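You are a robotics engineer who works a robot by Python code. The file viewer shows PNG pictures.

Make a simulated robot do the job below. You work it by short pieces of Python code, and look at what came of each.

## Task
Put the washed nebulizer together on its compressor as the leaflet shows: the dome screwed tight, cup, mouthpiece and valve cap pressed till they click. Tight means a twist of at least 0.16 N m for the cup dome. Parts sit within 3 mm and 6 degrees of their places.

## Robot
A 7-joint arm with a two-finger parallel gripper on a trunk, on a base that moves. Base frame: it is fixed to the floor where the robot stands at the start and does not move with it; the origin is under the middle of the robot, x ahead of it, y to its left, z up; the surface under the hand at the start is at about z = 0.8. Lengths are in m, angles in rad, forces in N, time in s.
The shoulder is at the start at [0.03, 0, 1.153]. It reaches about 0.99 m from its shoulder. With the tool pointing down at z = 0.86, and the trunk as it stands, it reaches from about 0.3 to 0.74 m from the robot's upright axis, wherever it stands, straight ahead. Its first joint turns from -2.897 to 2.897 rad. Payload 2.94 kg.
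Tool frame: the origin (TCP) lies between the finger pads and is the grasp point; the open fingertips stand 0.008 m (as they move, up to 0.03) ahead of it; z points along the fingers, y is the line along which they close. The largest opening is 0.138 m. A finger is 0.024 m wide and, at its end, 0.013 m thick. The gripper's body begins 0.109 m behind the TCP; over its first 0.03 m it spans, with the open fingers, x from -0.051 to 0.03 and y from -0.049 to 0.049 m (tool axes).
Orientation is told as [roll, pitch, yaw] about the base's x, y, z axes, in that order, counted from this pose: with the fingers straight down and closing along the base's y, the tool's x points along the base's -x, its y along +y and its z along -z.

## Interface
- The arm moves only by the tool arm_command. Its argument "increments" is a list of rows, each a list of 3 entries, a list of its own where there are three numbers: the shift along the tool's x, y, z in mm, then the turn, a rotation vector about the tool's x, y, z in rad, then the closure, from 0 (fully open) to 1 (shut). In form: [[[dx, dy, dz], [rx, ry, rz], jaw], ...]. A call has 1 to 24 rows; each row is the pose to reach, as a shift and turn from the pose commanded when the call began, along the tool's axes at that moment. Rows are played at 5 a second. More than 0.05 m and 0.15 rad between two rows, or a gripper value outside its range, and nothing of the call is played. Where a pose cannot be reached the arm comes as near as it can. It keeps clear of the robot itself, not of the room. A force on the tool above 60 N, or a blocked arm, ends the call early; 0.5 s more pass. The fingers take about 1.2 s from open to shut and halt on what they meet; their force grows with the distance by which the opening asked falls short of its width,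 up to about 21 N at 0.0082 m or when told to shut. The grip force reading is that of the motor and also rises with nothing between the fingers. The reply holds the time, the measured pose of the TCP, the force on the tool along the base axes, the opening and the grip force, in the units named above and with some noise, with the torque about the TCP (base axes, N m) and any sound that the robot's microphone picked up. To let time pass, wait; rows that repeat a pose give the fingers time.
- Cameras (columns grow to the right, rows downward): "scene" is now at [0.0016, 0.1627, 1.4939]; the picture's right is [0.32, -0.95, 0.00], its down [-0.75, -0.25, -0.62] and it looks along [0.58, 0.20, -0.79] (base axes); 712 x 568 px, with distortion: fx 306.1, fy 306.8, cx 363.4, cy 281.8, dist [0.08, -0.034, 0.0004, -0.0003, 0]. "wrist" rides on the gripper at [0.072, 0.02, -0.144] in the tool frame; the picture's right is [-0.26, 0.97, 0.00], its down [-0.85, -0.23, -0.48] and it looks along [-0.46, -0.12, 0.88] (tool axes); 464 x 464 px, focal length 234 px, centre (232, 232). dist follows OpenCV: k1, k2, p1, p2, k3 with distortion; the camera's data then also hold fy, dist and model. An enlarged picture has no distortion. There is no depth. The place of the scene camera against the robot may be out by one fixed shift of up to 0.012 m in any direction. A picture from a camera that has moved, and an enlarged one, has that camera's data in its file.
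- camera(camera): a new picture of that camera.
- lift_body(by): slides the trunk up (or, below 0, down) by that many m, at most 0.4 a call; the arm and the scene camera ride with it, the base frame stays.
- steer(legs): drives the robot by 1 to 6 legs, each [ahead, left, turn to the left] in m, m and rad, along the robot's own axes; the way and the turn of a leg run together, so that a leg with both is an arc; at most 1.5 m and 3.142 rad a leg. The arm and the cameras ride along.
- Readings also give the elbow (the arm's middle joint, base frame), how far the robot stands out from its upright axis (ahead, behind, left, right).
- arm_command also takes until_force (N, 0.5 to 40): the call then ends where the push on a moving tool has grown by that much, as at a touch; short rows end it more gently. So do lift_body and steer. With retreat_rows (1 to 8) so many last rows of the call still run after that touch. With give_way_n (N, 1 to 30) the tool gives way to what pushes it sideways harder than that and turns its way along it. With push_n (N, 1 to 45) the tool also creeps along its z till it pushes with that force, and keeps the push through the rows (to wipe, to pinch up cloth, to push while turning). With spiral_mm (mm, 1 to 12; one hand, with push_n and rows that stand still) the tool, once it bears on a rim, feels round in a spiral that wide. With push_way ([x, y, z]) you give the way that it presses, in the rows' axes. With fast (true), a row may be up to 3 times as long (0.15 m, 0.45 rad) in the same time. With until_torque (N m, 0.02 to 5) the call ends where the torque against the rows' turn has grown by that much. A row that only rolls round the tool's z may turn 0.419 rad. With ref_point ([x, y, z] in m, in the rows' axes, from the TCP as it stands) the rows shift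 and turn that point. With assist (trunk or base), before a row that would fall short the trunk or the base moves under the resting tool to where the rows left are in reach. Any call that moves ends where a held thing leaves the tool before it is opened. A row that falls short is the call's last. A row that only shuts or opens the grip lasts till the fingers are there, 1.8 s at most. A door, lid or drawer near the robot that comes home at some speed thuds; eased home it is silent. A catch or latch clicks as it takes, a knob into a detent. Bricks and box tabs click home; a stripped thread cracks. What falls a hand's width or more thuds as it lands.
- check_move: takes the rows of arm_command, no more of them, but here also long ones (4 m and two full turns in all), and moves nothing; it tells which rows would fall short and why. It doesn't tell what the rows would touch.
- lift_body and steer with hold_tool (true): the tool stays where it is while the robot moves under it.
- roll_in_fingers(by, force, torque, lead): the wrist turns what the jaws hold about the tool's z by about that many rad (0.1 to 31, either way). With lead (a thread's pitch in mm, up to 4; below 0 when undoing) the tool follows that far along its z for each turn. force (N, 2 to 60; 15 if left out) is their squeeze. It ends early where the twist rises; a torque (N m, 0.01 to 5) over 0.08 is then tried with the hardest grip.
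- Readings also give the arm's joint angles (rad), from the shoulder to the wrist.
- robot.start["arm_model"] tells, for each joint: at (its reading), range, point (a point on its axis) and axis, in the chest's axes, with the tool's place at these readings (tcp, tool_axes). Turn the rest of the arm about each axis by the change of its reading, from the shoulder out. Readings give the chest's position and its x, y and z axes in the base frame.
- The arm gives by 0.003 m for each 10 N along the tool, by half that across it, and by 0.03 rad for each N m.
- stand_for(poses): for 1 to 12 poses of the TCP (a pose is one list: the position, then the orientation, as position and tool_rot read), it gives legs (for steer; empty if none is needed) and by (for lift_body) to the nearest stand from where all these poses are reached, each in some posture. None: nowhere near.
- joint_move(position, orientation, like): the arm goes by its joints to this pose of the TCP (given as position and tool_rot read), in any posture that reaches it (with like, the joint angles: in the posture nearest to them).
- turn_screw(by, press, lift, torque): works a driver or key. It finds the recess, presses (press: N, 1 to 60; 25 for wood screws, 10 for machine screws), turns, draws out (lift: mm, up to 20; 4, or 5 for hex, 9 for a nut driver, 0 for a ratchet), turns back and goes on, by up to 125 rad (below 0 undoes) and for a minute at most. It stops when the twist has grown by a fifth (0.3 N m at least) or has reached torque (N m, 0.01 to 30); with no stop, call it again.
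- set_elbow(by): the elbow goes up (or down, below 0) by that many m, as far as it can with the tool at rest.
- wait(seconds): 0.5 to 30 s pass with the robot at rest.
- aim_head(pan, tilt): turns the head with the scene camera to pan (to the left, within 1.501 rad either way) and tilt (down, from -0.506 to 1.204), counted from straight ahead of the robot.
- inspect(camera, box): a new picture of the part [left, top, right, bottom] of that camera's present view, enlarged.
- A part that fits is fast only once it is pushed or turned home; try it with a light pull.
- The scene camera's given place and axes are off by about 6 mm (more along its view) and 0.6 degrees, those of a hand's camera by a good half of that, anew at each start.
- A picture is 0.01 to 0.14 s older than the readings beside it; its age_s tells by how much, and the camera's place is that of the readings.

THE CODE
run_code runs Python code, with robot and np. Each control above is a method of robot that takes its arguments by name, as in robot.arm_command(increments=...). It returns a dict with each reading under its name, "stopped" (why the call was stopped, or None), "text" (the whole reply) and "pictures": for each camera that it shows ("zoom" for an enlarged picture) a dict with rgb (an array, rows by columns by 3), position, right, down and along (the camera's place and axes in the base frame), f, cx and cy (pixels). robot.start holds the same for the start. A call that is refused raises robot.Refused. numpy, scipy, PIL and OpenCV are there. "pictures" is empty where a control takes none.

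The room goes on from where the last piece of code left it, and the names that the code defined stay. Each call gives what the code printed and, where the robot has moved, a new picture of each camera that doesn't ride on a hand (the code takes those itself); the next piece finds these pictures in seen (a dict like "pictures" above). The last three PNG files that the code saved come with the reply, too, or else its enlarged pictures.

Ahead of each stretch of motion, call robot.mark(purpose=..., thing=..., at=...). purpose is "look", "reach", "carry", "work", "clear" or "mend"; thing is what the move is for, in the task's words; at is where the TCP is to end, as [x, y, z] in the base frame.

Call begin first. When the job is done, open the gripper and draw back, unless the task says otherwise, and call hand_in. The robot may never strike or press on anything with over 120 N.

Request:
begin()

```text
The code runs in /workdir/runs/start0.
time: 0.0
position: [0.3519, 0.0474, 1.0912]
tool_rot: [-0.001, -0.001, 0.0]
ft_force: [-0.7, -0.2, 0.0]
moment: [-0.01, 0.01, -0.01]
width: 0.1377
finger_force: 0.0
joint angles: [-0.11, -0.077, 0.035, 2.187, 0.003, 1.031, 0.143]
elbow: [0.0391, 0.0022, 1.5097]
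trunk travel left (down, up): [-0.374, 0.08]
robot x, y, heading: [0.0008, 0.0016, -0.001]
stands out: [0.402, 0.283, 0.283, 0.283]
chest position: [0.0005, -0.0002, 1.1534]
chest axes: [[1.0, 0.0, 0.0], [0.0, 1.0, 0.0], [0.0, 0.0, 1.0]]
head pan, tilt: [0.326, 0.908]
at 0 s; pictures: scene
```

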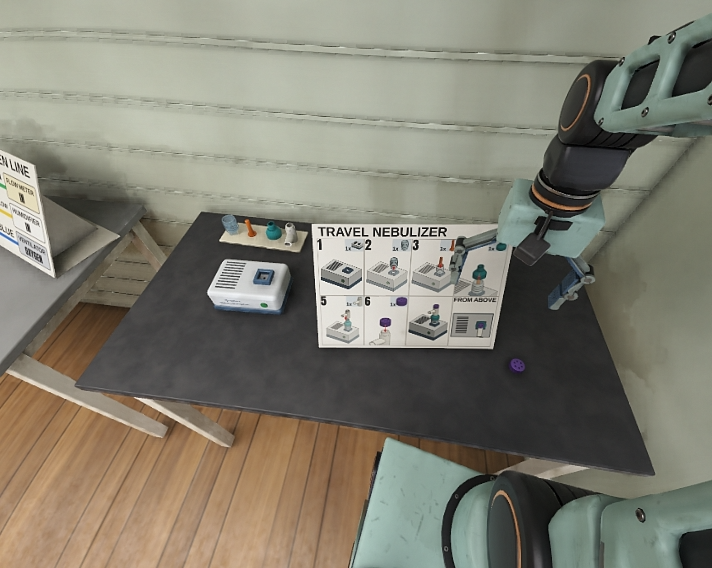

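```python
from PIL import Image
import json
def sv(p,name):
    Image.fromarray(p['rgb']).save(name)
r=robot.inspect(camera='scene',box=[305,215,515,355]); sv(r['pictures']['zoom'],'a.png'); print(r['text'])
r=robot.inspect(camera='scene',box=[200,200,320,320]); sv(r['pictures']['zoom'],'b.png')
r=robot.camera(camera='wrist'); sv(r['pictures']['wrist'],'c.png')
print({k:v for k,v in r['pictures']['wrist'].items() if k!='rgb'})
print({k:v for k,v in robot.start.items() if k!='pictures'})
```

```text
3.43 times; it has an f, cx and cy of its own
{'position': array([0.2787, 0.0684, 1.2353]), 'right': array([ 2.617e-01,  9.652e-01, -2.000e-04]), 'down': array([ 0.8485, -0.2301,  0.4767]), 'along': array([ 0.46  , -0.1249, -0.8791]), 'f': 233.5, 'cx': 232.0, 'cy': 232.0, 'age_s': 0.111}
{'stopped': None, 'text': 'time: 0.0\nposition: [0.3519, 0.0474, 1.0912]\ntool_rot: [-0.001, -0.001, 0.0]\nft_force: [-0.7, -0.2, 0.0]\nmoment: [-0.01, 0.01, -0.01]\nwidth: 0.1377\nfinger_force: 0.0\njoint angles: [-0.11, -0.077, 0.035, 2.187, 0.003, 1.031, 0.143]\nelbow: [0.0391, 0.0022, 1.5097]\ntrunk travel left (down, up): [-0.374, 0.08]\nrobot x, y, heading: [0.0008, 0.0016, -0.001]\nstands out: [0.402, 0.283, 0.283, 0.283]\nchest position: [0.0005, -0.0002, 1.1534]\nchest axes: [[1.0, 0.0, 0.0], [0.0, 1.0, 0.0], [0.0, 0.0, 1.0]]\nhead pan, tilt: [0.326, 0.908]', 'time': 0.0, 'position': [0.3519, 0.0474, 1.0912], 'tool_rot': [-0.001, -0.001, 0.0], 'ft_force': [-0.7, -0.2, 0.0], 'moment': [-0.01, 0.01, -0.01], 'width': 0.1377, 'finger_force': 0.0, 'joint angles': [-0.11, -0.077, 0.035, 2.187, 0.003, 1.031, 0.143], 'elbow': [0.0391, 0.0022, 1.5097], 'trunk travel left (down, up)': [-0.374, 0.08], 'robot x, y, heading': [0.0008, 0.0016, -0.001], 'stands out': [0.402, 0.283, 0.283, 0.283], 'chest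 position': [0.0005, -0.0002, 1.1534], 'chest axes': [[1.0, 0.0, 0.0], [0.0, 1.0, 0.0], [0.0, 0.0, 1.0]], 'head pan, tilt': [0.326, 0.908], 'arm_model': {'at': [-0.1103, -0.07662, 0.03526, 2.18742, 0.00314, 1.03062, 0.14382], 'range': [[-2.86234, 2.86234], [-1.46608, 2.05949], [-2.56563, 2.56563], [0.03491, 2.56563], [-2.86234, 2.86234], [-2.00713, 2.00713], [-3.00197, 3.00197]], 'point': [[0.03, 0.0, -0.14], [0.03, 0.0, 0.0], [0.0218, -0.0009, 0.1077], [0.0364, 0.0019, 0.3616], [0.1488, 0.0183, 0.3333], [0.3508, 0.0476, 0.2109], [0.3508, 0.0476, 0.1409]], 'axis': [[0.0, 0.0, -1.0], [-0.1101, 0.9939, 0.0], [-0.0761, -0.0084, 0.9971], [-0.1449, 0.9894, -0.0027], [0.8488, 0.1229, -0.5142], [-0.1433, 0.9897, 0.0], [0.0, 0.0, -1.0]], 'slides': [False, False, False, False, False, False, False], 'tcp': [0.3508, 0.0476, -0.0611], 'tool_axes': [[-1.0, -0.0001, 0.0], [-0.0001, 1.0, 0.0], [0.0, 0.0, -1.0]]}}
at 0 s; pictures: a.png, b.png, c.png
```

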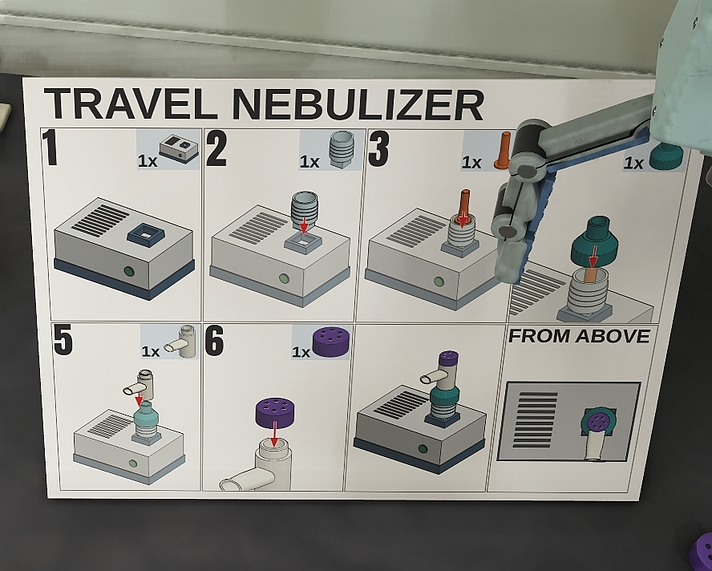

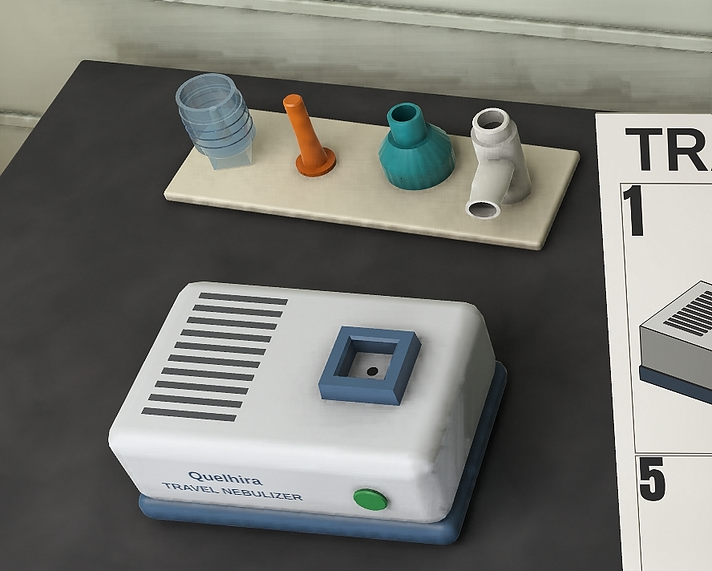

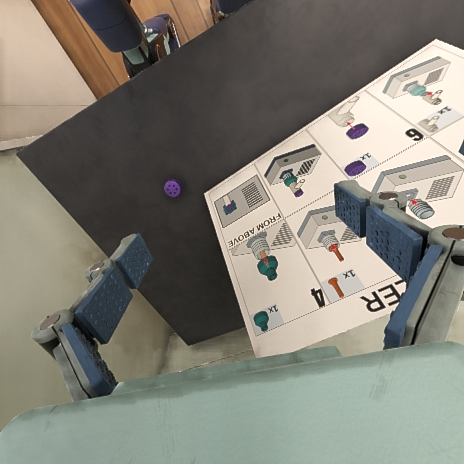

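```python
Z={}
for n,b in dict(a=[315,237,410,297],b=[405,237,510,300],c=[400,292,500,350]).items():
    r=robot.inspect(camera='scene',box=b); sv(r['pictures']['zoom'],n+'.png'); print(r['text'])
```

```text
7.51 times; it has an f, cx and cy of its own
6.92 times; it has an f, cx and cy of its own
7.24 times; it has an f, cx and cy of its own
at 0 s; pictures: a.png, b.png, c.png
```

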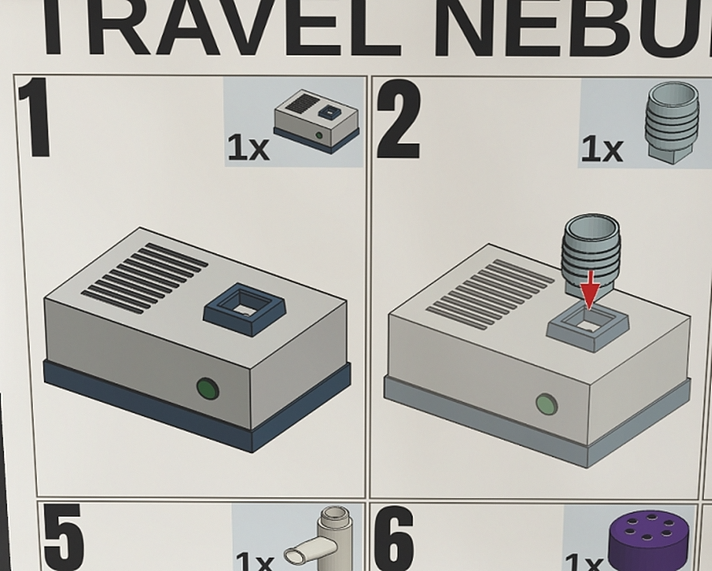

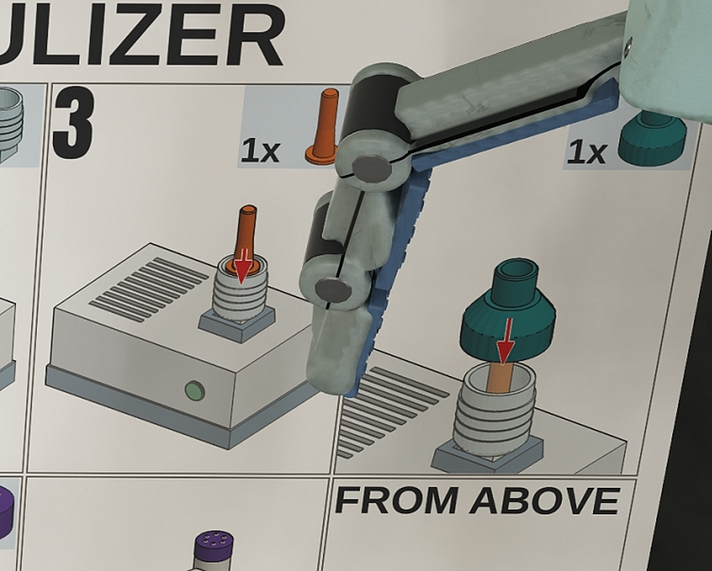

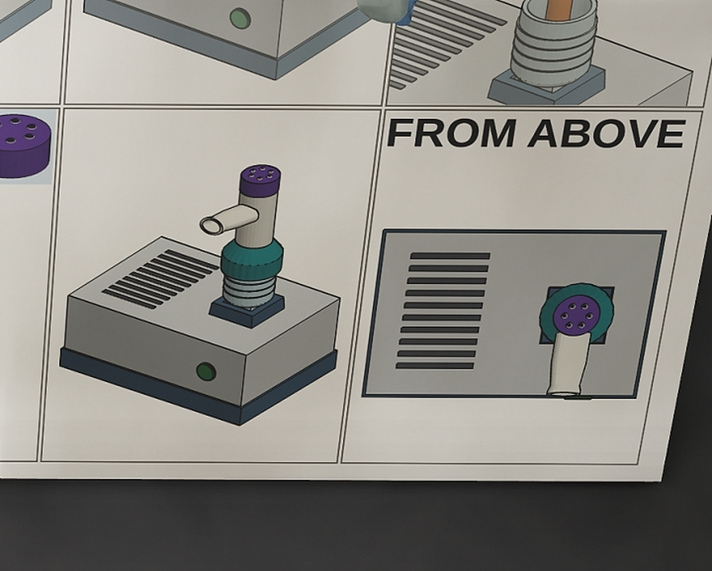

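```python
for n,b in dict(a=[315,292,410,350],b=[212,205,312,260],c=[200,245,300,325]).items():
    r=robot.inspect(camera='scene',box=b); sv(r['pictures']['zoom'],n+'.png'); print(r['text']); Z[n]=r['pictures']['zoom']
    print({k:v for k,v in Z[n].items() if k!='rgb'}, Z[n]['rgb'].shape)
S0=robot.start['pictures']['scene']
print({k:v for k,v in S0.items() if k!='rgb'})
```

```text
7.51 times; it has an f, cx and cy of its own
{'position': array([0.0016, 0.1627, 1.4939]), 'right': array([ 0.321 , -0.9471,  0.    ]), 'down': array([-0.7459, -0.2529, -0.6162]), 'along': array([ 0.5835,  0.1978, -0.7876]), 'f': 2297.6, 'cx': 362.6, 'cy': -7.0, 'age_s': 0.099} (571, 712, 3)
7.29 times; it has an f, cx and cy of its own
{'position': array([0.0016, 0.1627, 1.4939]), 'right': array([ 0.321 , -0.9471,  0.    ]), 'down': array([-0.7459, -0.2529, -0.6162]), 'along': array([ 0.5835,  0.1978, -0.7876]), 'f': 2230.1, 'cx': 1083.7, 'cy': 640.5, 'age_s': 0.099} (571, 712, 3)
7.19 times; it has an f, cx and cy of its own
{'position': array([0.0016, 0.1627, 1.4939]), 'right': array([ 0.321 , -0.9471,  0.    ]), 'down': array([-0.7459, -0.2529, -0.6162]), 'along': array([ 0.5835,  0.1978, -0.7876]), 'f': 2201.5, 'cx': 1158.9, 'cy': 262.7, 'age_s': 0.099} (571, 712, 3)
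{'position': array([0.0016, 0.1627, 1.4939]), 'right': array([ 0.321 , -0.9471,  0.    ]), 'down': array([-0.7459, -0.2529, -0.6162]), 'along': array([ 0.5835,  0.1978, -0.7876]), 'f': 306.1, 'cx': 363.4, 'cy': 281.8, 'fy': 306.8, 'dist': array([ 0.08  , -0.034 ,  0.0004, -0.0003,  0.    ]), 'model': 'radial', 'age_s': 0.099}
at 0 s; pictures: a.png, b.png, c.png
```

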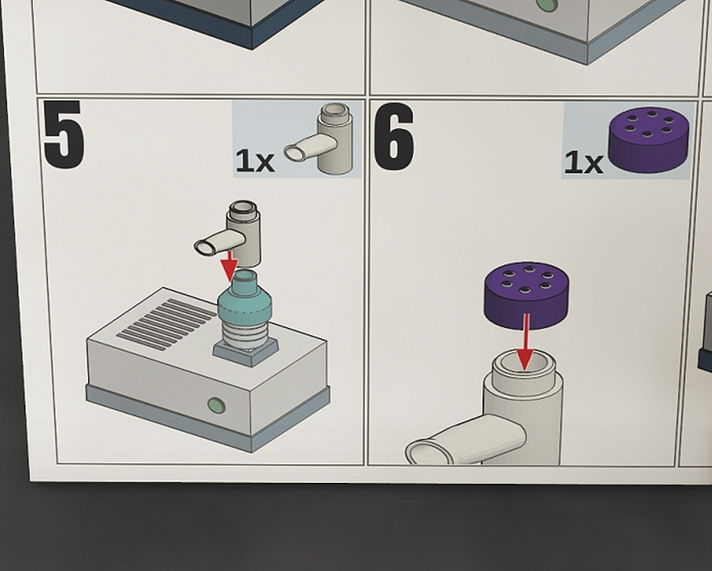

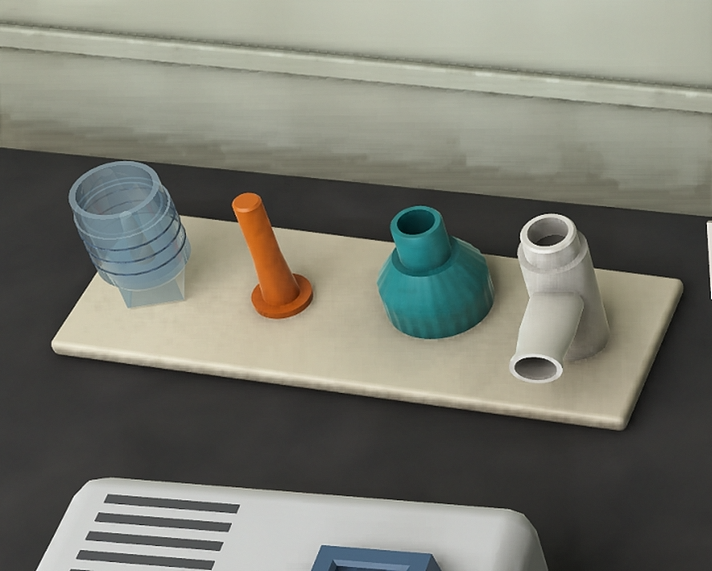

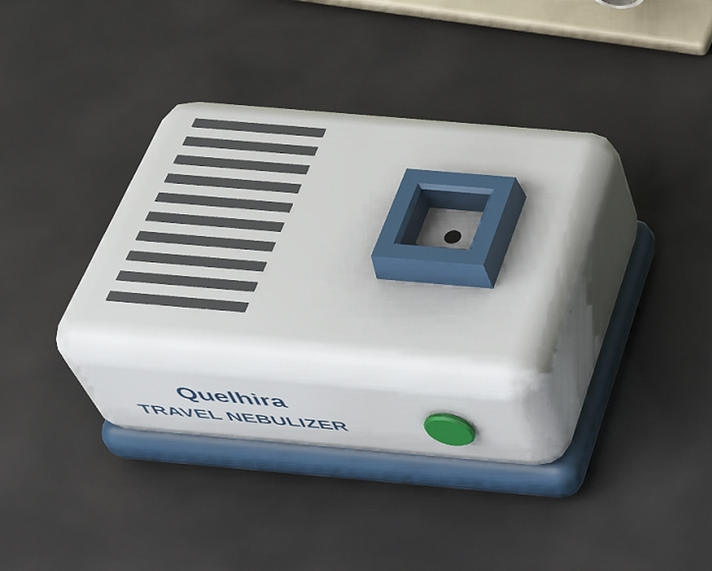

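```python
import cv2
from scipy.spatial.transform import Rotation as Rot
np.set_printoptions(precision=4,suppress=True)
def ray(p,u,v):
    if 'dist' in p:
        K=np.array([[p['f'],0,p['cx']],[0,p.get('fy',p['f']),p['cy']],[0,0,1]])
        x,y=cv2.undistortPoints(np.array([[[u,v]]],float),K,np.array(p['dist']))[0,0]
    else:
        x=(u-p['cx'])/p['f'];y=(v-p['cy'])/p['f']
    d=x*np.array(p['right'])+y*np.array(p['down'])+np.array(p['along'])
    return np.array(p['position'],float),d/np.linalg.norm(d)
def onz(p,u,v,z):
    o,d=ray(p,u,v); return o+d*(z-o[2])/d[2]
def proj(p,X):
    d=np.array(X)-p['position']; 
    c=np.array([d@p['right'],d@p['down'],d@p['along']])
    return np.array([p['cx']+p['f']*c[0]/c[2],p['cy']+p['f']*c[1]/c[2]])
def tri(rays):
    A=np.zeros((3,3));b=np.zeros(3)
    for o,d in rays:
        M=np.eye(3)-np.outer(d,d);A+=M;b+=M@o
    X=np.linalg.solve(A,b)
    return X,[np.linalg.norm(np.cross(X-o,d)) for o,d in rays]
W0=robot.camera(camera='wrist')['pictures']['wrist']
print('cap',tri([ray(S0,517.5,365),ray(W0,172,188)]))
print('table corner',tri([ray(S0,654,474),ray(W0,17,152)]))
print('leaflet corner BR',tri([ray(S0,494,348),ray(W0,204,193)]))
print('leaflet corner BL',tri([ray(S0,319,347),ray(W0,435,40)]))
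for n,(u,v) in dict(tl=(201,211),bl=(76,385),br=(654,474)).items(): print(n,onz(S0,u,v,.8))
b=Z['b'];c=Z['c']
for n,(u,v) in dict(cupfl=(128,307),cupfr=(184,301),noz=(282,298),dome=(437,298),mp=(578,332),t1=(52,348),t2=(625,425),t3=(683,280)).items(): print(n,onz(b,u,v,.805))
for n,(u,v) in dict(bl=(103,452),br=(578,497),rr=(655,240)).items(): print(n,onz(c,u,v,.80))
for z in (.86,.87,.88):
  print([onz(c,u,v,z) for u,v in [(407,169),(517,177),(485,264),(371,255)]])
print('leaflet TL', [onz(S0,312,224,z) for z in (.8,.9,1.0,1.05)])
r=robot.inspect(camera='scene',box=[490,345,545,390]); sv(r['pictures']['zoom'],'a.png'); Z['cap']=r['pictures']['zoom']
r=robot.inspect(camera='wrist',box=[132,148,212,228]); sv(r['pictures']['zoom'],'b.png'); Z['capw']=r['pictures']['zoom']
r=robot.inspect(camera='wrist',box=[200,130,400,360]); sv(r['pictures']['zoom'],'c.png')
```

```text
cap (array([ 0.3726, -0.0656,  0.8448]), [np.float64(0.0010613455041876081), np.float64(0.0010613455041877248)])
table corner (array([ 0.2507, -0.3092,  0.8181]), [np.float64(0.00267786649962262), np.float64(0.0026778664996224763)])
leaflet corner BR (array([ 0.3934, -0.0136,  0.8516]), [np.float64(0.001090566435580658), np.float64(0.0010905664355806773)])
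leaflet corner BL (array([0.2774, 0.3663, 0.8206]), [np.float64(0.0032675785868818484), np.float64(0.003267578586881906)])
tl [0.6281 0.9614 0.8   ]
bl [0.0407 0.8434 0.8   ]
br [ 0.2589 -0.325   0.8   ]
cupfl [0.5538 0.7982 0.805 ]
cupfr [0.5651 0.7767 0.805 ]
noz [0.5808 0.7364 0.805 ]
dome [0.603 0.671 0.805]
mp [0.6037 0.6017 0.805 ]
t1 [0.521  0.8149 0.805 ]
t2 [0.5594 0.5573 0.805 ]
t3 [0.6489 0.5721 0.805 ]
bl [0.3032 0.683  0.8   ]
br [0.3427 0.5049 0.8   ]
rr [0.4614 0.5332 0.8   ]
[array([0.4226, 0.6057, 0.86  ]), array([0.4324, 0.5643, 0.86  ]), array([0.3916, 0.5549, 0.86  ]), array([0.3819, 0.5966, 0.86  ])]
[array([0.4159, 0.5987, 0.87  ]), array([0.4256, 0.558 , 0.87  ]), array([0.3855, 0.5487, 0.87  ]), array([0.3759, 0.5898, 0.87  ])]
[array([0.4093, 0.5917, 0.88  ]), array([0.4188, 0.5516, 0.88  ]), array([0.3793, 0.5426, 0.88  ]), array([0.3699, 0.5829, 0.88  ])]
leaflet TL [array([0.6931, 0.5793, 0.8   ]), array([0.5934, 0.5192, 0.9   ]), array([0.4938, 0.4592, 1.    ]), array([0.444 , 0.4292, 1.05  ])]
at 0 s; pictures: a.png, b.png, c.png
```

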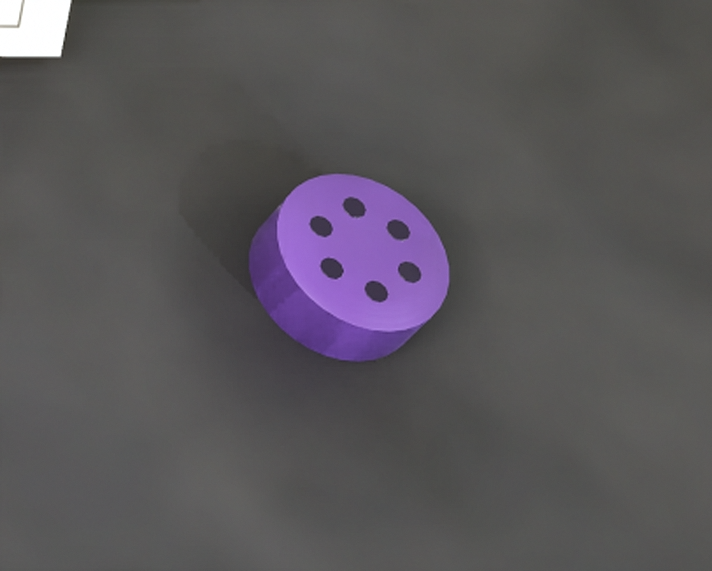

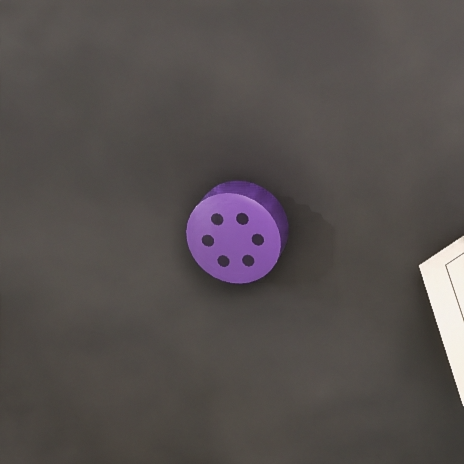

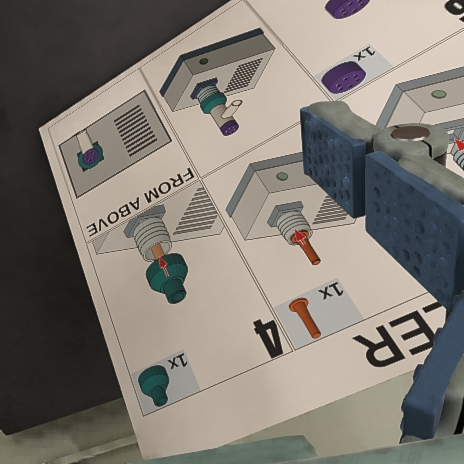

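```python
print('foot',onz(S0,230,446,0),onz(S0,165,436,0))
print('cap top',tri([ray(Z['cap'],365,250),ray(Z['capw'],233,240)]))
r=robot.inspect(camera='scene',box=[60,340,300,520]); sv(r['pictures']['zoom'],'a.png')
r=robot.inspect(camera='wrist',box=[0,0,260,200]); sv(r['pictures']['zoom'],'b.png'); Z['w2']=r['pictures']['zoom']
r=robot.inspect(camera='scene',box=[600,430,700,510]); sv(r['pictures']['zoom'],'c.png'); Z['tc']=r['pictures']['zoom']
poses=[[0.54,0.77,0.86,0,0,0.2],[0.58,0.58,0.86,0,0,0.2],[0.38,0.55,0.92,0,0,0.2],[0.38,0.55,1.08,0,0,0.2],[0.54,0.77,1.0,0,0,0.2]]
print(robot.stand_for(poses=poses)['text'])
print(robot.stand_for(poses=poses+[[0.373,-0.066,0.84,0,0,-0.5]])['text'])
```

```text
foot [0.0827 0.7926 0.    ] [0.0316 1.0801 0.    ]
cap top (array([ 0.3759, -0.0677,  0.841 ]), [np.float64(0.0013012572793302578), np.float64(0.0013012572793303433)])
legs: [[0.15, 0.45, 0.0], [0.0, 0.0, 0.524]]
by: -0.3
legs: [[0.15, 0.375, 0.0], [0.0, 0.0, 0.262]]
by: -0.3
at 0 s; pictures: scene, a.png, b.png, c.png
```

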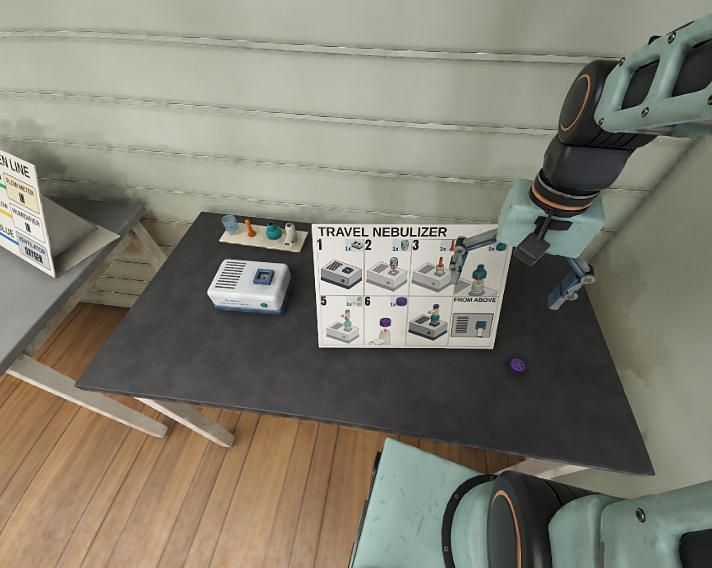

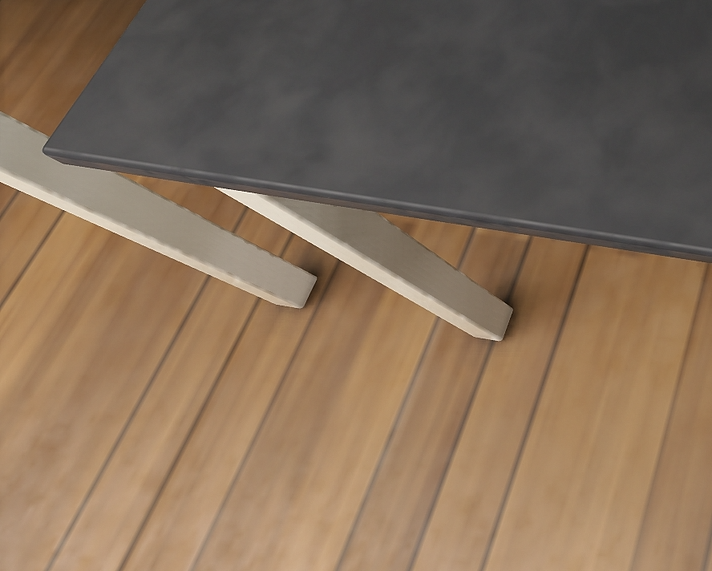

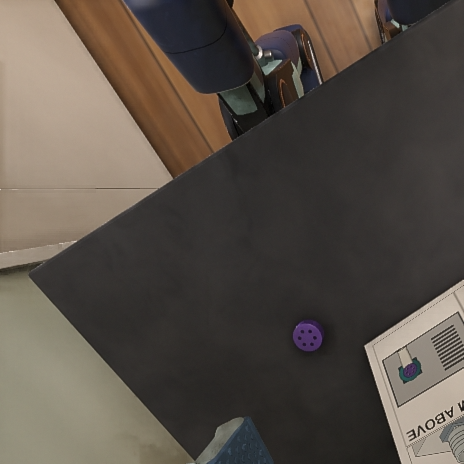

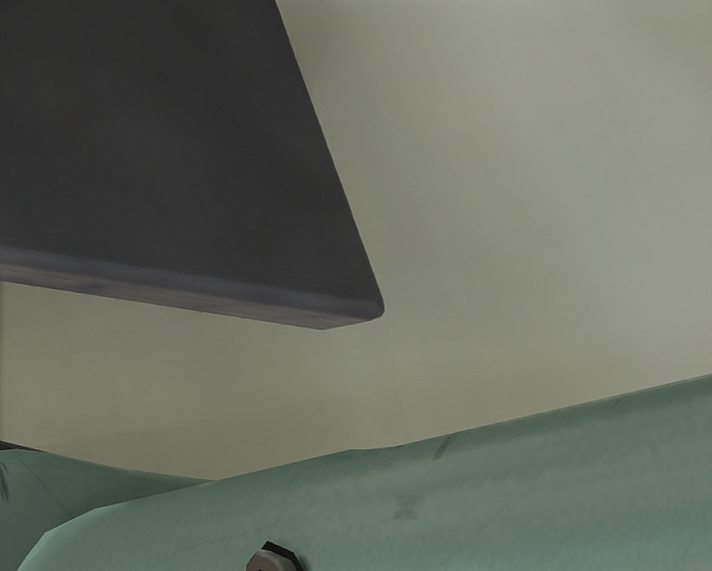

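```python
Z0=dict(Z)
robot.mark(purpose='reach',thing='cup',at=[0.262,0.611,1.091])
r=robot.steer(legs=[[-0.005,0.1,0.185],[0.012,0.405,0]])
print(r['text'])
W1=robot.camera(camera='wrist')['pictures']['wrist']; sv(W1,'a.png')
print({k:v for k,v in W1.items() if k!='rgb'})
```

```text
time: 5.3
position: [0.2586, 0.6117, 1.0917]
tool_rot: [0.0, 0.0, 0.185]
ft_force: [-0.3, -0.5, 0.4]
moment: [-0.05, 0.03, 0.0]
width: 0.1377
finger_force: 0.0
joint angles: [-0.11, -0.077, 0.035, 2.187, 0.003, 1.03, 0.143]
elbow: [-0.0438, 0.5103, 1.5134]
trunk travel left (down, up): [-0.374, 0.08]
robot x, y, heading: [-0.0768, 0.5008, 0.179]
stands out: [0.402, 0.283, 0.283, 0.283]
chest position: [-0.0769, 0.5007, 1.1541]
chest axes: [[0.983, 0.1838, -0.0002], [-0.1838, 0.983, 0.0001], [0.0002, -0.0001, 1.0]]
head pan, tilt: [0.326, 0.908]
{'position': array([0.1838, 0.6174, 1.2364]), 'right': array([ 0.0789,  0.9969, -0.0006]), 'down': array([ 0.8767, -0.0691,  0.4761]), 'along': array([ 0.4746, -0.038 , -0.8794]), 'f': 233.5, 'cx': 232.0, 'cy': 232.0, 'age_s': 0.105}
at 5 s; pictures: scene, a.png
```

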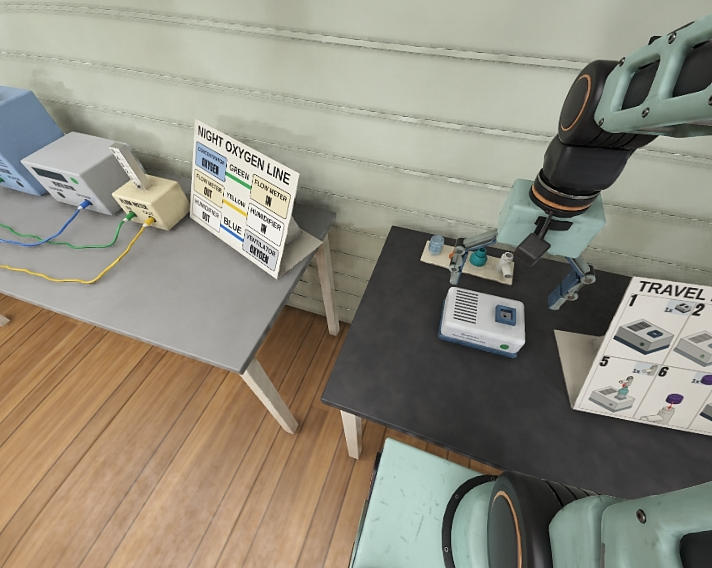

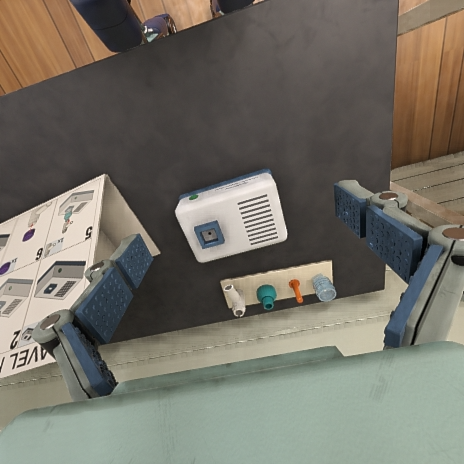

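```python
P={}
def zoom(name,cam,box,fn=None):
    p=robot.inspect(camera=cam,box=[int(round(x)) for x in box])['pictures']['zoom']; P[name]=p
    if fn: sv(p,fn)
    return p
P['s0parts']=Z0['b'];P['s0comp']=Z0['c']
S1=seen['scene']
zoom('w1sock','wrist',[180,205,240,265],'a.png')
zoom('w1cup','wrist',[282,258,342,318],'b.png')
zoom('w1dome','wrist',[220,268,280,328],'c.png')
print(P['w1sock']['position'],P['w1dome']['position'])
```

```text
[0.1838 0.6174 1.2364] [0.1838 0.6174 1.2364]
at 5 s; pictures: a.png, b.png, c.png
```

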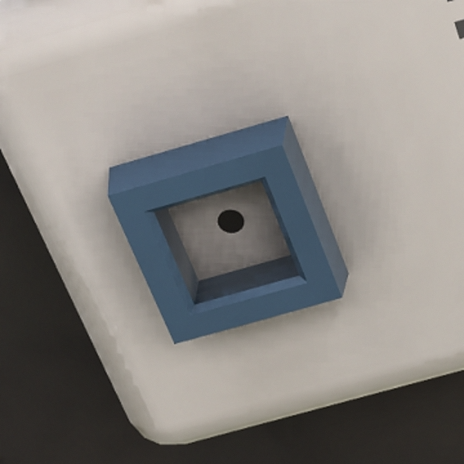

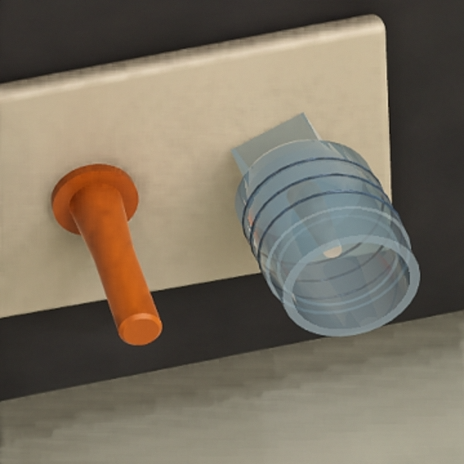

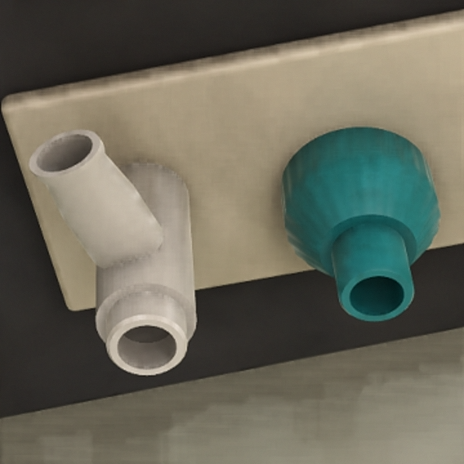

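```python
zoom('s1comp','scene',[432,282,532,362],'a.png')
zoom('s1parts','scene',[418,220,518,300],'b.png')
zoom('w1comp','wrist',[170,155,295,280],'c.png')
```

```text
at 5 s; pictures: a.png, b.png, c.png
```

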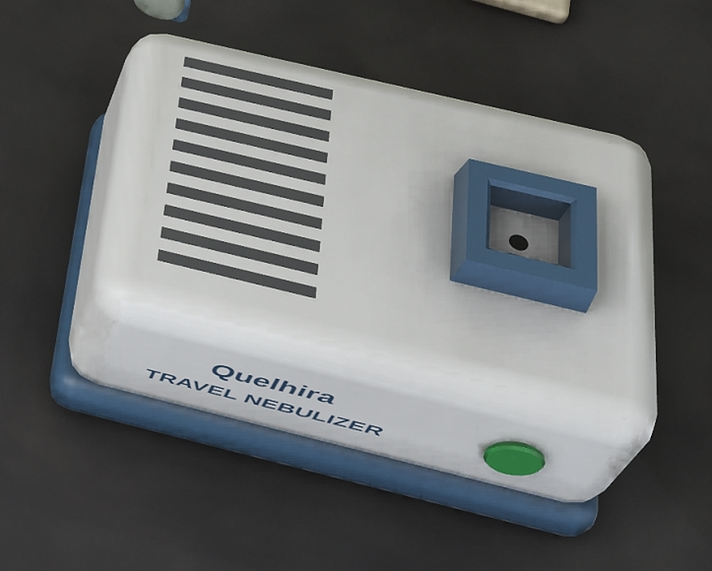

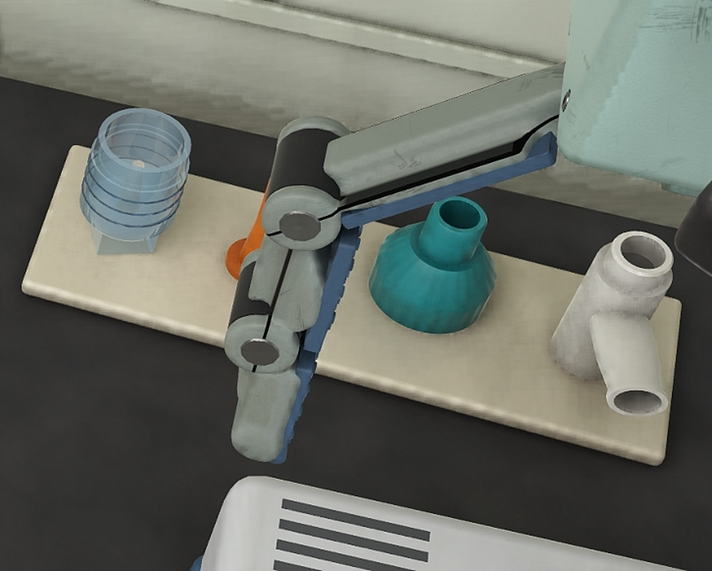

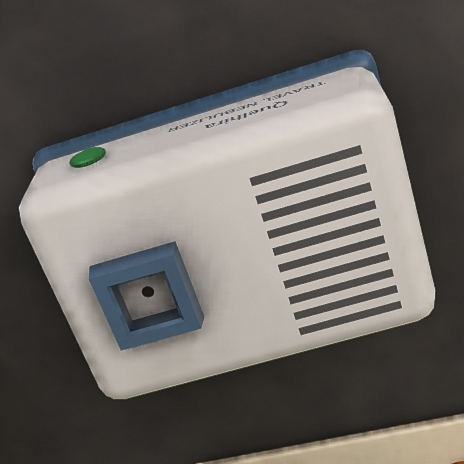

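```python
from scipy.optimize import least_squares
P['s0cap']=Z0['cap'];P['w0cap']=Z0['capw'];P['s0tc']=Z0['tc'];P['w0tc']=Z0['w2']
OBS=[]
def ob(pic,**kw):
    for k,v in kw.items(): OBS.append((pic,k,np.array(v,float)))
ob('s0comp',sFL=(407,169),sFR=(517,177),sNR=(485,264),sNL=(371,255),hole=(452.5,236.5),btn=(448,430),vNL=(106,300),vNR=(246,312),vFL=(195,118),vFR=(326,129))
ob('s1comp',sFL=(469,159),sFR=(597,187),sNR=(597,290),sNL=(466,260),hole=(518.5,242),btn=(514,460),vNL=(157.5,260),vNR=(316,298),vFL=(185,57),vFR=(333,90))
ob('w1sock',sNL=(286,144),sNR=(108,196),sFR=(175,344),sFL=(342,297),hole=(231,221))
ob('w1comp',btn=(87,156),vNL=(360,145.5),vNR=(250,178),vFL=(402,307),vFR=(301,335.5))
ob('s0parts',cupT=(114,189),nozT=(247,202),domeT=(416,221),mpT=(548,233),spout=(536,368),cfL=(128,307),cfR=(184,301))
ob('s1parts',cupT=(145,140),domeT=(461,214),mpT=(642,252),spout=(637,402),cfL=(97,254),cfR=(152,253),jet=(138,163))
ob('w1cup',cupT=(351,286),nozT=(141,330),cfL=(303,112),cfR=(231,151))
ob('w1dome',domeT=(377,296),mpT=(146,347),spout=(65,153))
ob('s0cap',capT=(365,249));ob('w0cap',capT=(233,240))
ob('s0tc',tc=(384,303));ob('w0tc',tc=(29,273))
CE={'s':np.zeros(6),'w':np.zeros(6)}
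def corr(p,e):
    R=np.array([p['right'],p['down'],p['along']]).T
    U,_,Vt=np.linalg.svd(R);R=U@Vt
    R2=R@Rot.from_rotvec(e[3:]).as_matrix()
    q=dict(p);q['position']=np.array(p['position'])+R@e[:3];q['right'],q['down'],q['along']=R2.T
    return q
def C(n): return corr(P[n],CE[n[0]])
def BA(extra=None,verbose=True):
    names=sorted({k for _,k,_ in OBS if sum(1 for o in OBS if o[1]==k)>1})
    X0=[tri([ray(P[p],*uv) for p,k,uv in OBS if k==n])[0] for n in names]
    def res(x):
        e={'s':x[:6],'w':x[6:12]};X=dict(zip(names,x[12:].reshape(-1,3)))
        cp={p:corr(P[p],e[p[0]]) for p in {o[0] for o in OBS}}
        out=[]
        for p,k,uv in OBS:
            if k in X:
                d=np.linalg.norm(X[k]-cp[p]['position'])
                s=np.hypot(1.0,0.00015*cp[p]['f']/d)
                out.append((proj(cp[p],X[k])-uv)/s)
        out+= [x[:3]/0.008,x[3:6]/0.008,x[6:9]/0.003,x[9:12]/0.005]
        if extra: out.append(extra(X))
        return np.concatenate(out)
    s=least_squares(res,np.r_[CE['s'],CE['w'],np.ravel(X0)],x_scale=0.001,loss='soft_l1')
    CE['s']=s.x[:6];CE['w']=s.x[6:12]
    sd=np.sqrt(np.diag(np.linalg.inv(s.jac.T@s.jac)))
    X=dict(zip(names,s.x[12:].reshape(-1,3)))
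    if verbose:
        print('rms',np.sqrt(np.mean(s.fun**2)),'max',np.abs(s.fun).max());print(CE,sd[:12])
        for i,n in enumerate(names): print(n,X[n],sd[12+3*i:15+3*i])
        oo=[o for o in OBS if o[1] in X]
        for i,o in enumerate(oo):
            if np.abs(s.fun[2*i:2*i+2]).max()>2: print('big',o,s.fun[2*i:2*i+2])
    return X
X=BA()
def ang(a,b): d=a-b; return np.arctan2(-d[0],d[1])
print(ang(X['sNL'],X['sNR']),ang(X['sFL'],X['sFR']),ang(X['vNL'],X['vNR']),ang(X['vFL'],X['vNL'])+np.pi/2,ang(X['cfL'],X['cfR']))
```

```text
rms 0.4912083101937013 max 2.7406141881008104
{'s': array([-0.0074,  0.002 , -0.003 , -0.0047,  0.0002, -0.0026]), 'w': array([-0.0004,  0.0006,  0.0005, -0.0006,  0.003 ,  0.0027])} [0.0031 0.0035 0.0028 0.0046 0.0024 0.001  0.0029 0.0029 0.0029 0.0043
 0.0032 0.0019]
btn [0.3189 0.5404 0.8495] [0.0036 0.0032 0.0031]
capT [ 0.3829 -0.0736  0.8163] [0.0037 0.0033 0.0033]
cfL [0.5382 0.796  0.8091] [0.0041 0.0036 0.0035]
cfR [0.5512 0.7761 0.8083] [0.0041 0.0036 0.0035]
cupT [0.5543 0.7921 0.8642] [0.004  0.0036 0.0036]
domeT [0.5871 0.6687 0.8547] [0.004  0.0036 0.0035]
hole [0.3776 0.564  0.879 ] [0.0036 0.0033 0.0031]
mpT [0.5844 0.6015 0.8706] [0.0039 0.0036 0.0034]
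nozT [0.5673 0.736  0.8627] [0.004  0.0036 0.0036]
sFL [0.3927 0.588  0.8902] [0.0036 0.0033 0.0032]
sFR [0.4023 0.5489 0.8901] [0.0036 0.0033 0.0031]
sNL [0.3539 0.5793 0.8902] [0.0035 0.0033 0.0032]
sNR [0.3633 0.5399 0.8902] [0.0035 0.0033 0.0031]
spout [0.5292 0.5829 0.8501] [0.0039 0.0035 0.0033]
tc [ 0.253  -0.3223  0.803 ] [0.004  0.0046 0.0055]
vFL [0.396  0.6833 0.879 ] [0.0037 0.0033 0.0032]
vFR [0.4077 0.6346 0.8787] [0.0037 0.0033 0.0032]
vNL [0.3136 0.6642 0.8786] [0.0035 0.0032 0.0032]
vNR [0.3251 0.6154 0.8783] [0.0035 0.0032 0.0032]
big ('w0tc', 'tc', array([ 29., 273.])) [-1.2081  2.7406]
0.2343989244023212 0.23874671816320353 0.23177519593996082 0.22752715075603147 0.5800495653937677
at 5 s; pictures: none, as the robot has not moved
```

```python
R0=np.diag([-1.,1.,-1.])
def Ryaw(y): return Rot.from_euler('z',y).as_matrix()@R0
def camR(p):
    R=np.array([p['right'],p['down'],p['along']]).T;U,_,Vt=np.linalg.svd(R);return U@Vt
a_=np.arctan2(0.2613,0.9653);t_=np.arcsin(0.4766)
_r=np.array([-np.sin(a_),np.cos(a_),0]);_a=np.array([-np.cos(a_)*np.sin(t_),-np.sin(a_)*np.sin(t_),np.cos(t_)])
RTC=np.array([_r,np.cross(_a,_r),_a]).T;TTC=np.array([0.0724,0.0196,-0.144])
def toolof(p):
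    R=camR(p)@RTC.T;return np.array(p['position'])-R@TTC,R
def pose(): return toolof(robot.camera(camera='wrist')['pictures']['wrist'])
def rpy(R): return Rot.from_matrix(R@R0).as_euler('xyz')
JAW=[0.0]
def jw(w): return float(np.clip(1-w/0.138,0,1))
def rows_for(way,Rt=None,jaw=None,v=0.04,w=0.13,n=None,blend=0.03,rspan=(0,1),jspan=(0,0.8),start=None):
    p0,Rs=start or pose()
    pts=[p0]+[np.array(x,float) for x in way]
    path=[pts[0]]
    for i in range(1,len(pts)-1):
        a,b,c=pts[i-1:i+2];la=np.linalg.norm(b-a);lc=np.linalg.norm(c-b)
        A=b+(a-b)/la*min(blend,la/2);B=b+(c-b)/lc*min(blend,lc/2)
        path+=[(1-t)**2*A+2*t*(1-t)*b+t*t*B for t in np.linspace(0,1,12)]
    path=np.array(path+[pts[-1]]);s=np.r_[0,np.cumsum(np.linalg.norm(np.diff(path,axis=0),axis=1))]
    rv=np.zeros(3) if Rt is None else (Rt if np.ndim(Rt)==1 else Rot.from_matrix(Rs.T@Rt).as_rotvec())
    m=max(s[-1]/v,np.linalg.norm(rv)/w/(rspan[1]-rspan[0]),0.5)
    for N in range(n or 1,200):
        wt=np.minimum(1,np.minimum(np.arange(1,N+1),np.arange(N,0,-1))/3)
        if n or wt.sum()>=m: break
    f=np.cumsum(wt)/wt.sum();j0=JAW[0];j1=j0 if jaw is None else jaw
    rows=[]
    for x in f:
        q=np.array([np.interp(x*s[-1],s,path[:,k]) for k in range(3)])
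        fr=np.clip((x-rspan[0])/(rspan[1]-rspan[0]),0,1);fj=np.clip((x-jspan[0])/(jspan[1]-jspan[0]),0,1)
        rows.append([(Rs.T@(q-p0)*1000).tolist(),(rv*fr).tolist(),float(j0+(j1-j0)*fj)])
    return rows
def show(r):
    skip=('elbow','trunk','robot x','stands','chest axes','head')
    print(' | '.join(l for l in r['text'].split('\n') if not l.startswith(skip)),'| stopped:',r['stopped'])
    p,R=pose();print('  pose',p,rpy(R))
def play(rows,**kw):
    r=robot.arm_command(increments=rows,**kw);JAW[0]=rows[-1][2];show(r);return r
print(pose()[0],rpy(pose()[1]),toolof(W0)[0],rpy(toolof(W0)[1]))
cup=X['cupT'].copy()
rows=rows_for([[cup[0]-0.012,cup[1]-0.007,0.975],[cup[0],cup[1],0.92]],Ryaw(0.75),jw(0.064))
print(len(rows));chk=robot.check_move(increments=rows);print(chk['text'])
```

```text
[0.2585 0.6114 1.0924] [-0.0004  0.0007  0.1854] [0.3511 0.0487 1.0913] [-0.0002 -0.     -0.0005]
13
every row is in reach
at 5 s; pictures: scene
```

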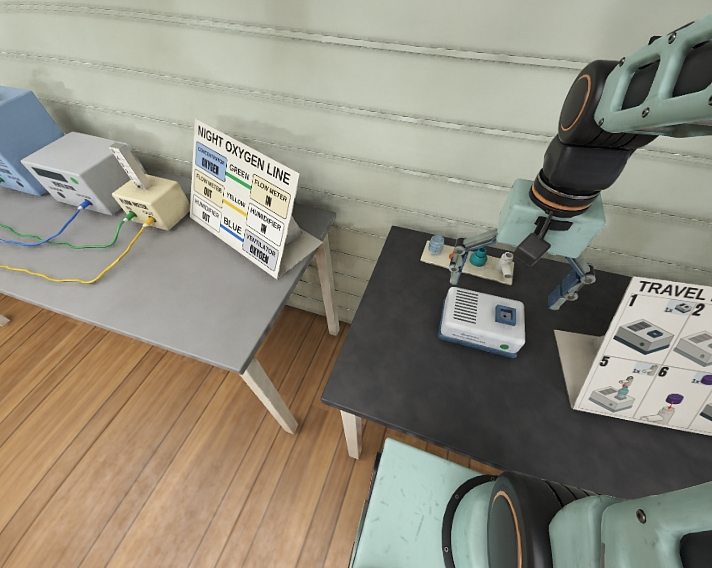

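```python
nT=np.array([0.983,0.184,0])
wd=[onz(corr(S1,CE['s']),u,v,0)@nT for u,v in [(345,323),(290,307)]];print('wall',wd, 'table back',onz(corr(S1,CE['s']),392,225,0.8)@nT)
if min(wd)>0.785:
    robot.mark(purpose='reach',thing='cup',at=[cup[0],cup[1],0.867])
    r=play(rows)
    P['w2']=robot.camera(camera='wrist')['pictures']['wrist'];sv(P['w2'],'a.png')
    def zat(name,cam,Xp,half,fn=None):
        p=robot.camera(camera=cam)['pictures'][cam];q=corr(p,CE[cam[0]])
        d=np.array(Xp)-q['position'];x=d@q['right']/(d@q['along']);y=d@q['down']/(d@q['along'])
        if 'dist' in p:
            r2=x*x+y*y;k=1+p['dist'][0]*r2+p['dist'][1]*r2*r2;x*=k;y*=k
        u=p['cx']+p['f']*x;v=p['cy']+p['f']*y;hx=half*(1.25 if cam=='scene' else 1)
        return zoom(name,cam,[u-hx,v-half,u+hx,v+half],fn)
    zat('w2cup','wrist',cup-[0,0,0.02],42,'b.png')
    zat('s2cup','scene',cup+[0,-0.03,0.02],45,'c.png')
```

```text
wall [np.float64(0.800692433491583), np.float64(0.7976665451769647)] table back 0.7796568718304078
time: 8.4 | position: [0.5543, 0.7917, 0.9194] | tool_rot: [-0.002, 0.0, 0.746] | ft_force: [0.1, 0.4, 0.9] | moment: [0.04, 0.01, -0.02] | width: 0.064 | finger_force: 0.0 | joint angles: [-0.202, 1.068, 0.131, 0.909, -0.127, 1.169, -0.246] | joints allow a turn about the tool's z of: [3.491, -2.967] | chest position: [-0.0773, 0.501, 1.1541] | stopped: None
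  pose [0.5543 0.7909 0.9199] [-0.0023  0.0025  0.747 ]
at 8 s; pictures: scene, a.png, b.png, c.png
```

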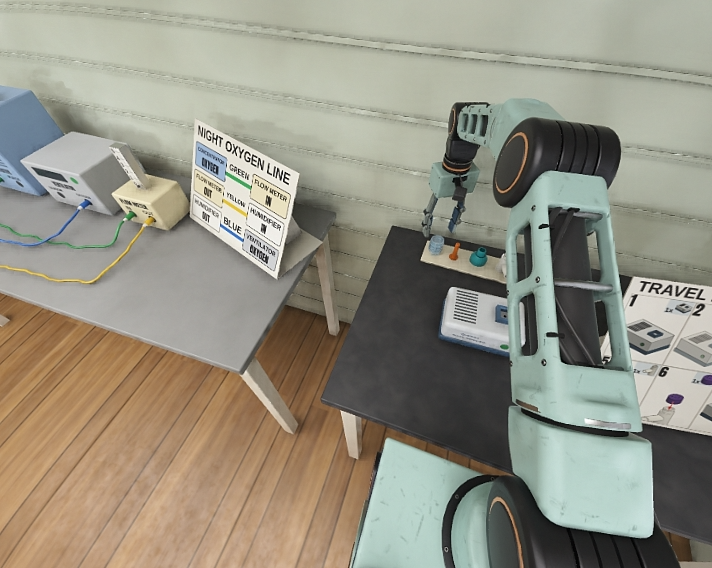

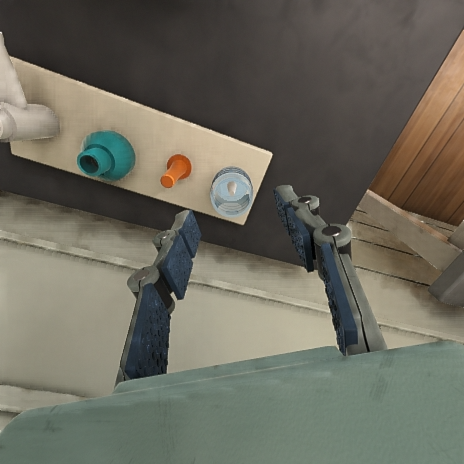

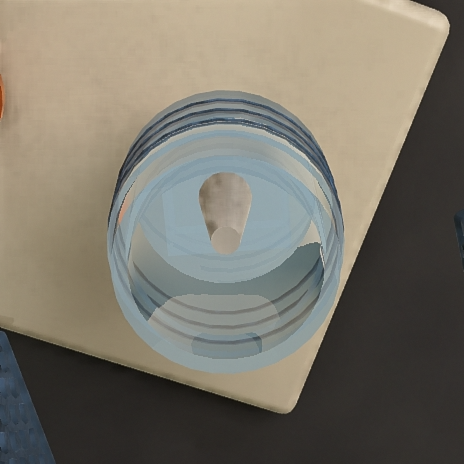

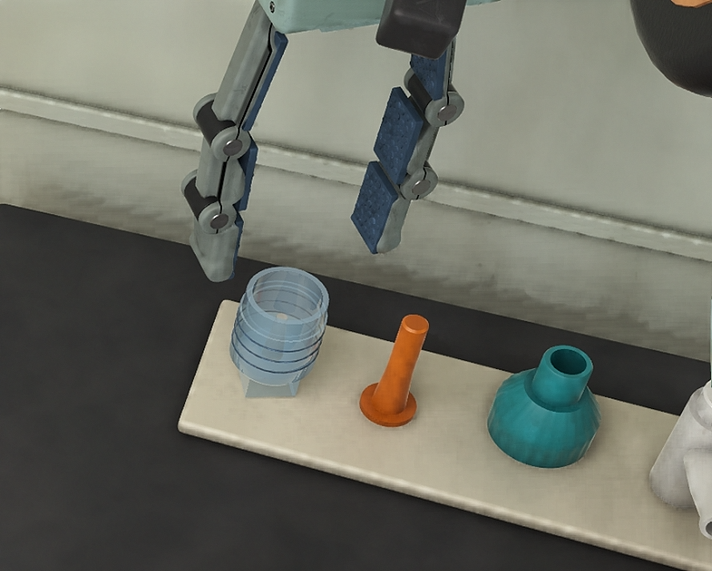

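```python
def tile(names,fn,k=1):
    im=np.hstack([P[n]['rgb'] for n in names]);Image.fromarray(im).resize((int(im.shape[1]*k),int(im.shape[0]*k)),Image.LANCZOS).save(fn)
def crop(n,box,fn,k=4,enh=False):
    im=Image.fromarray(P[n]['rgb']).crop(box)
    if enh:
        from PIL import ImageOps; im=ImageOps.autocontrast(im,cutoff=1)
    im.resize((im.width*k,im.height*k),Image.BICUBIC).save(fn)
zoom('w2fing','wrist',[160,150,330,320],'a.png')
zoom('w2nd','wrist',[70,95,200,225],'b.png')
zat('s2foot','scene',cup-[0,0,0.035],16,'c.png')
for i in range(3): print(pose()[0])
```

```text
[0.5543 0.7909 0.9199]
[0.5543 0.7909 0.9199]
[0.5543 0.7909 0.9199]
at 8 s; pictures: a.png, b.png, c.png
```

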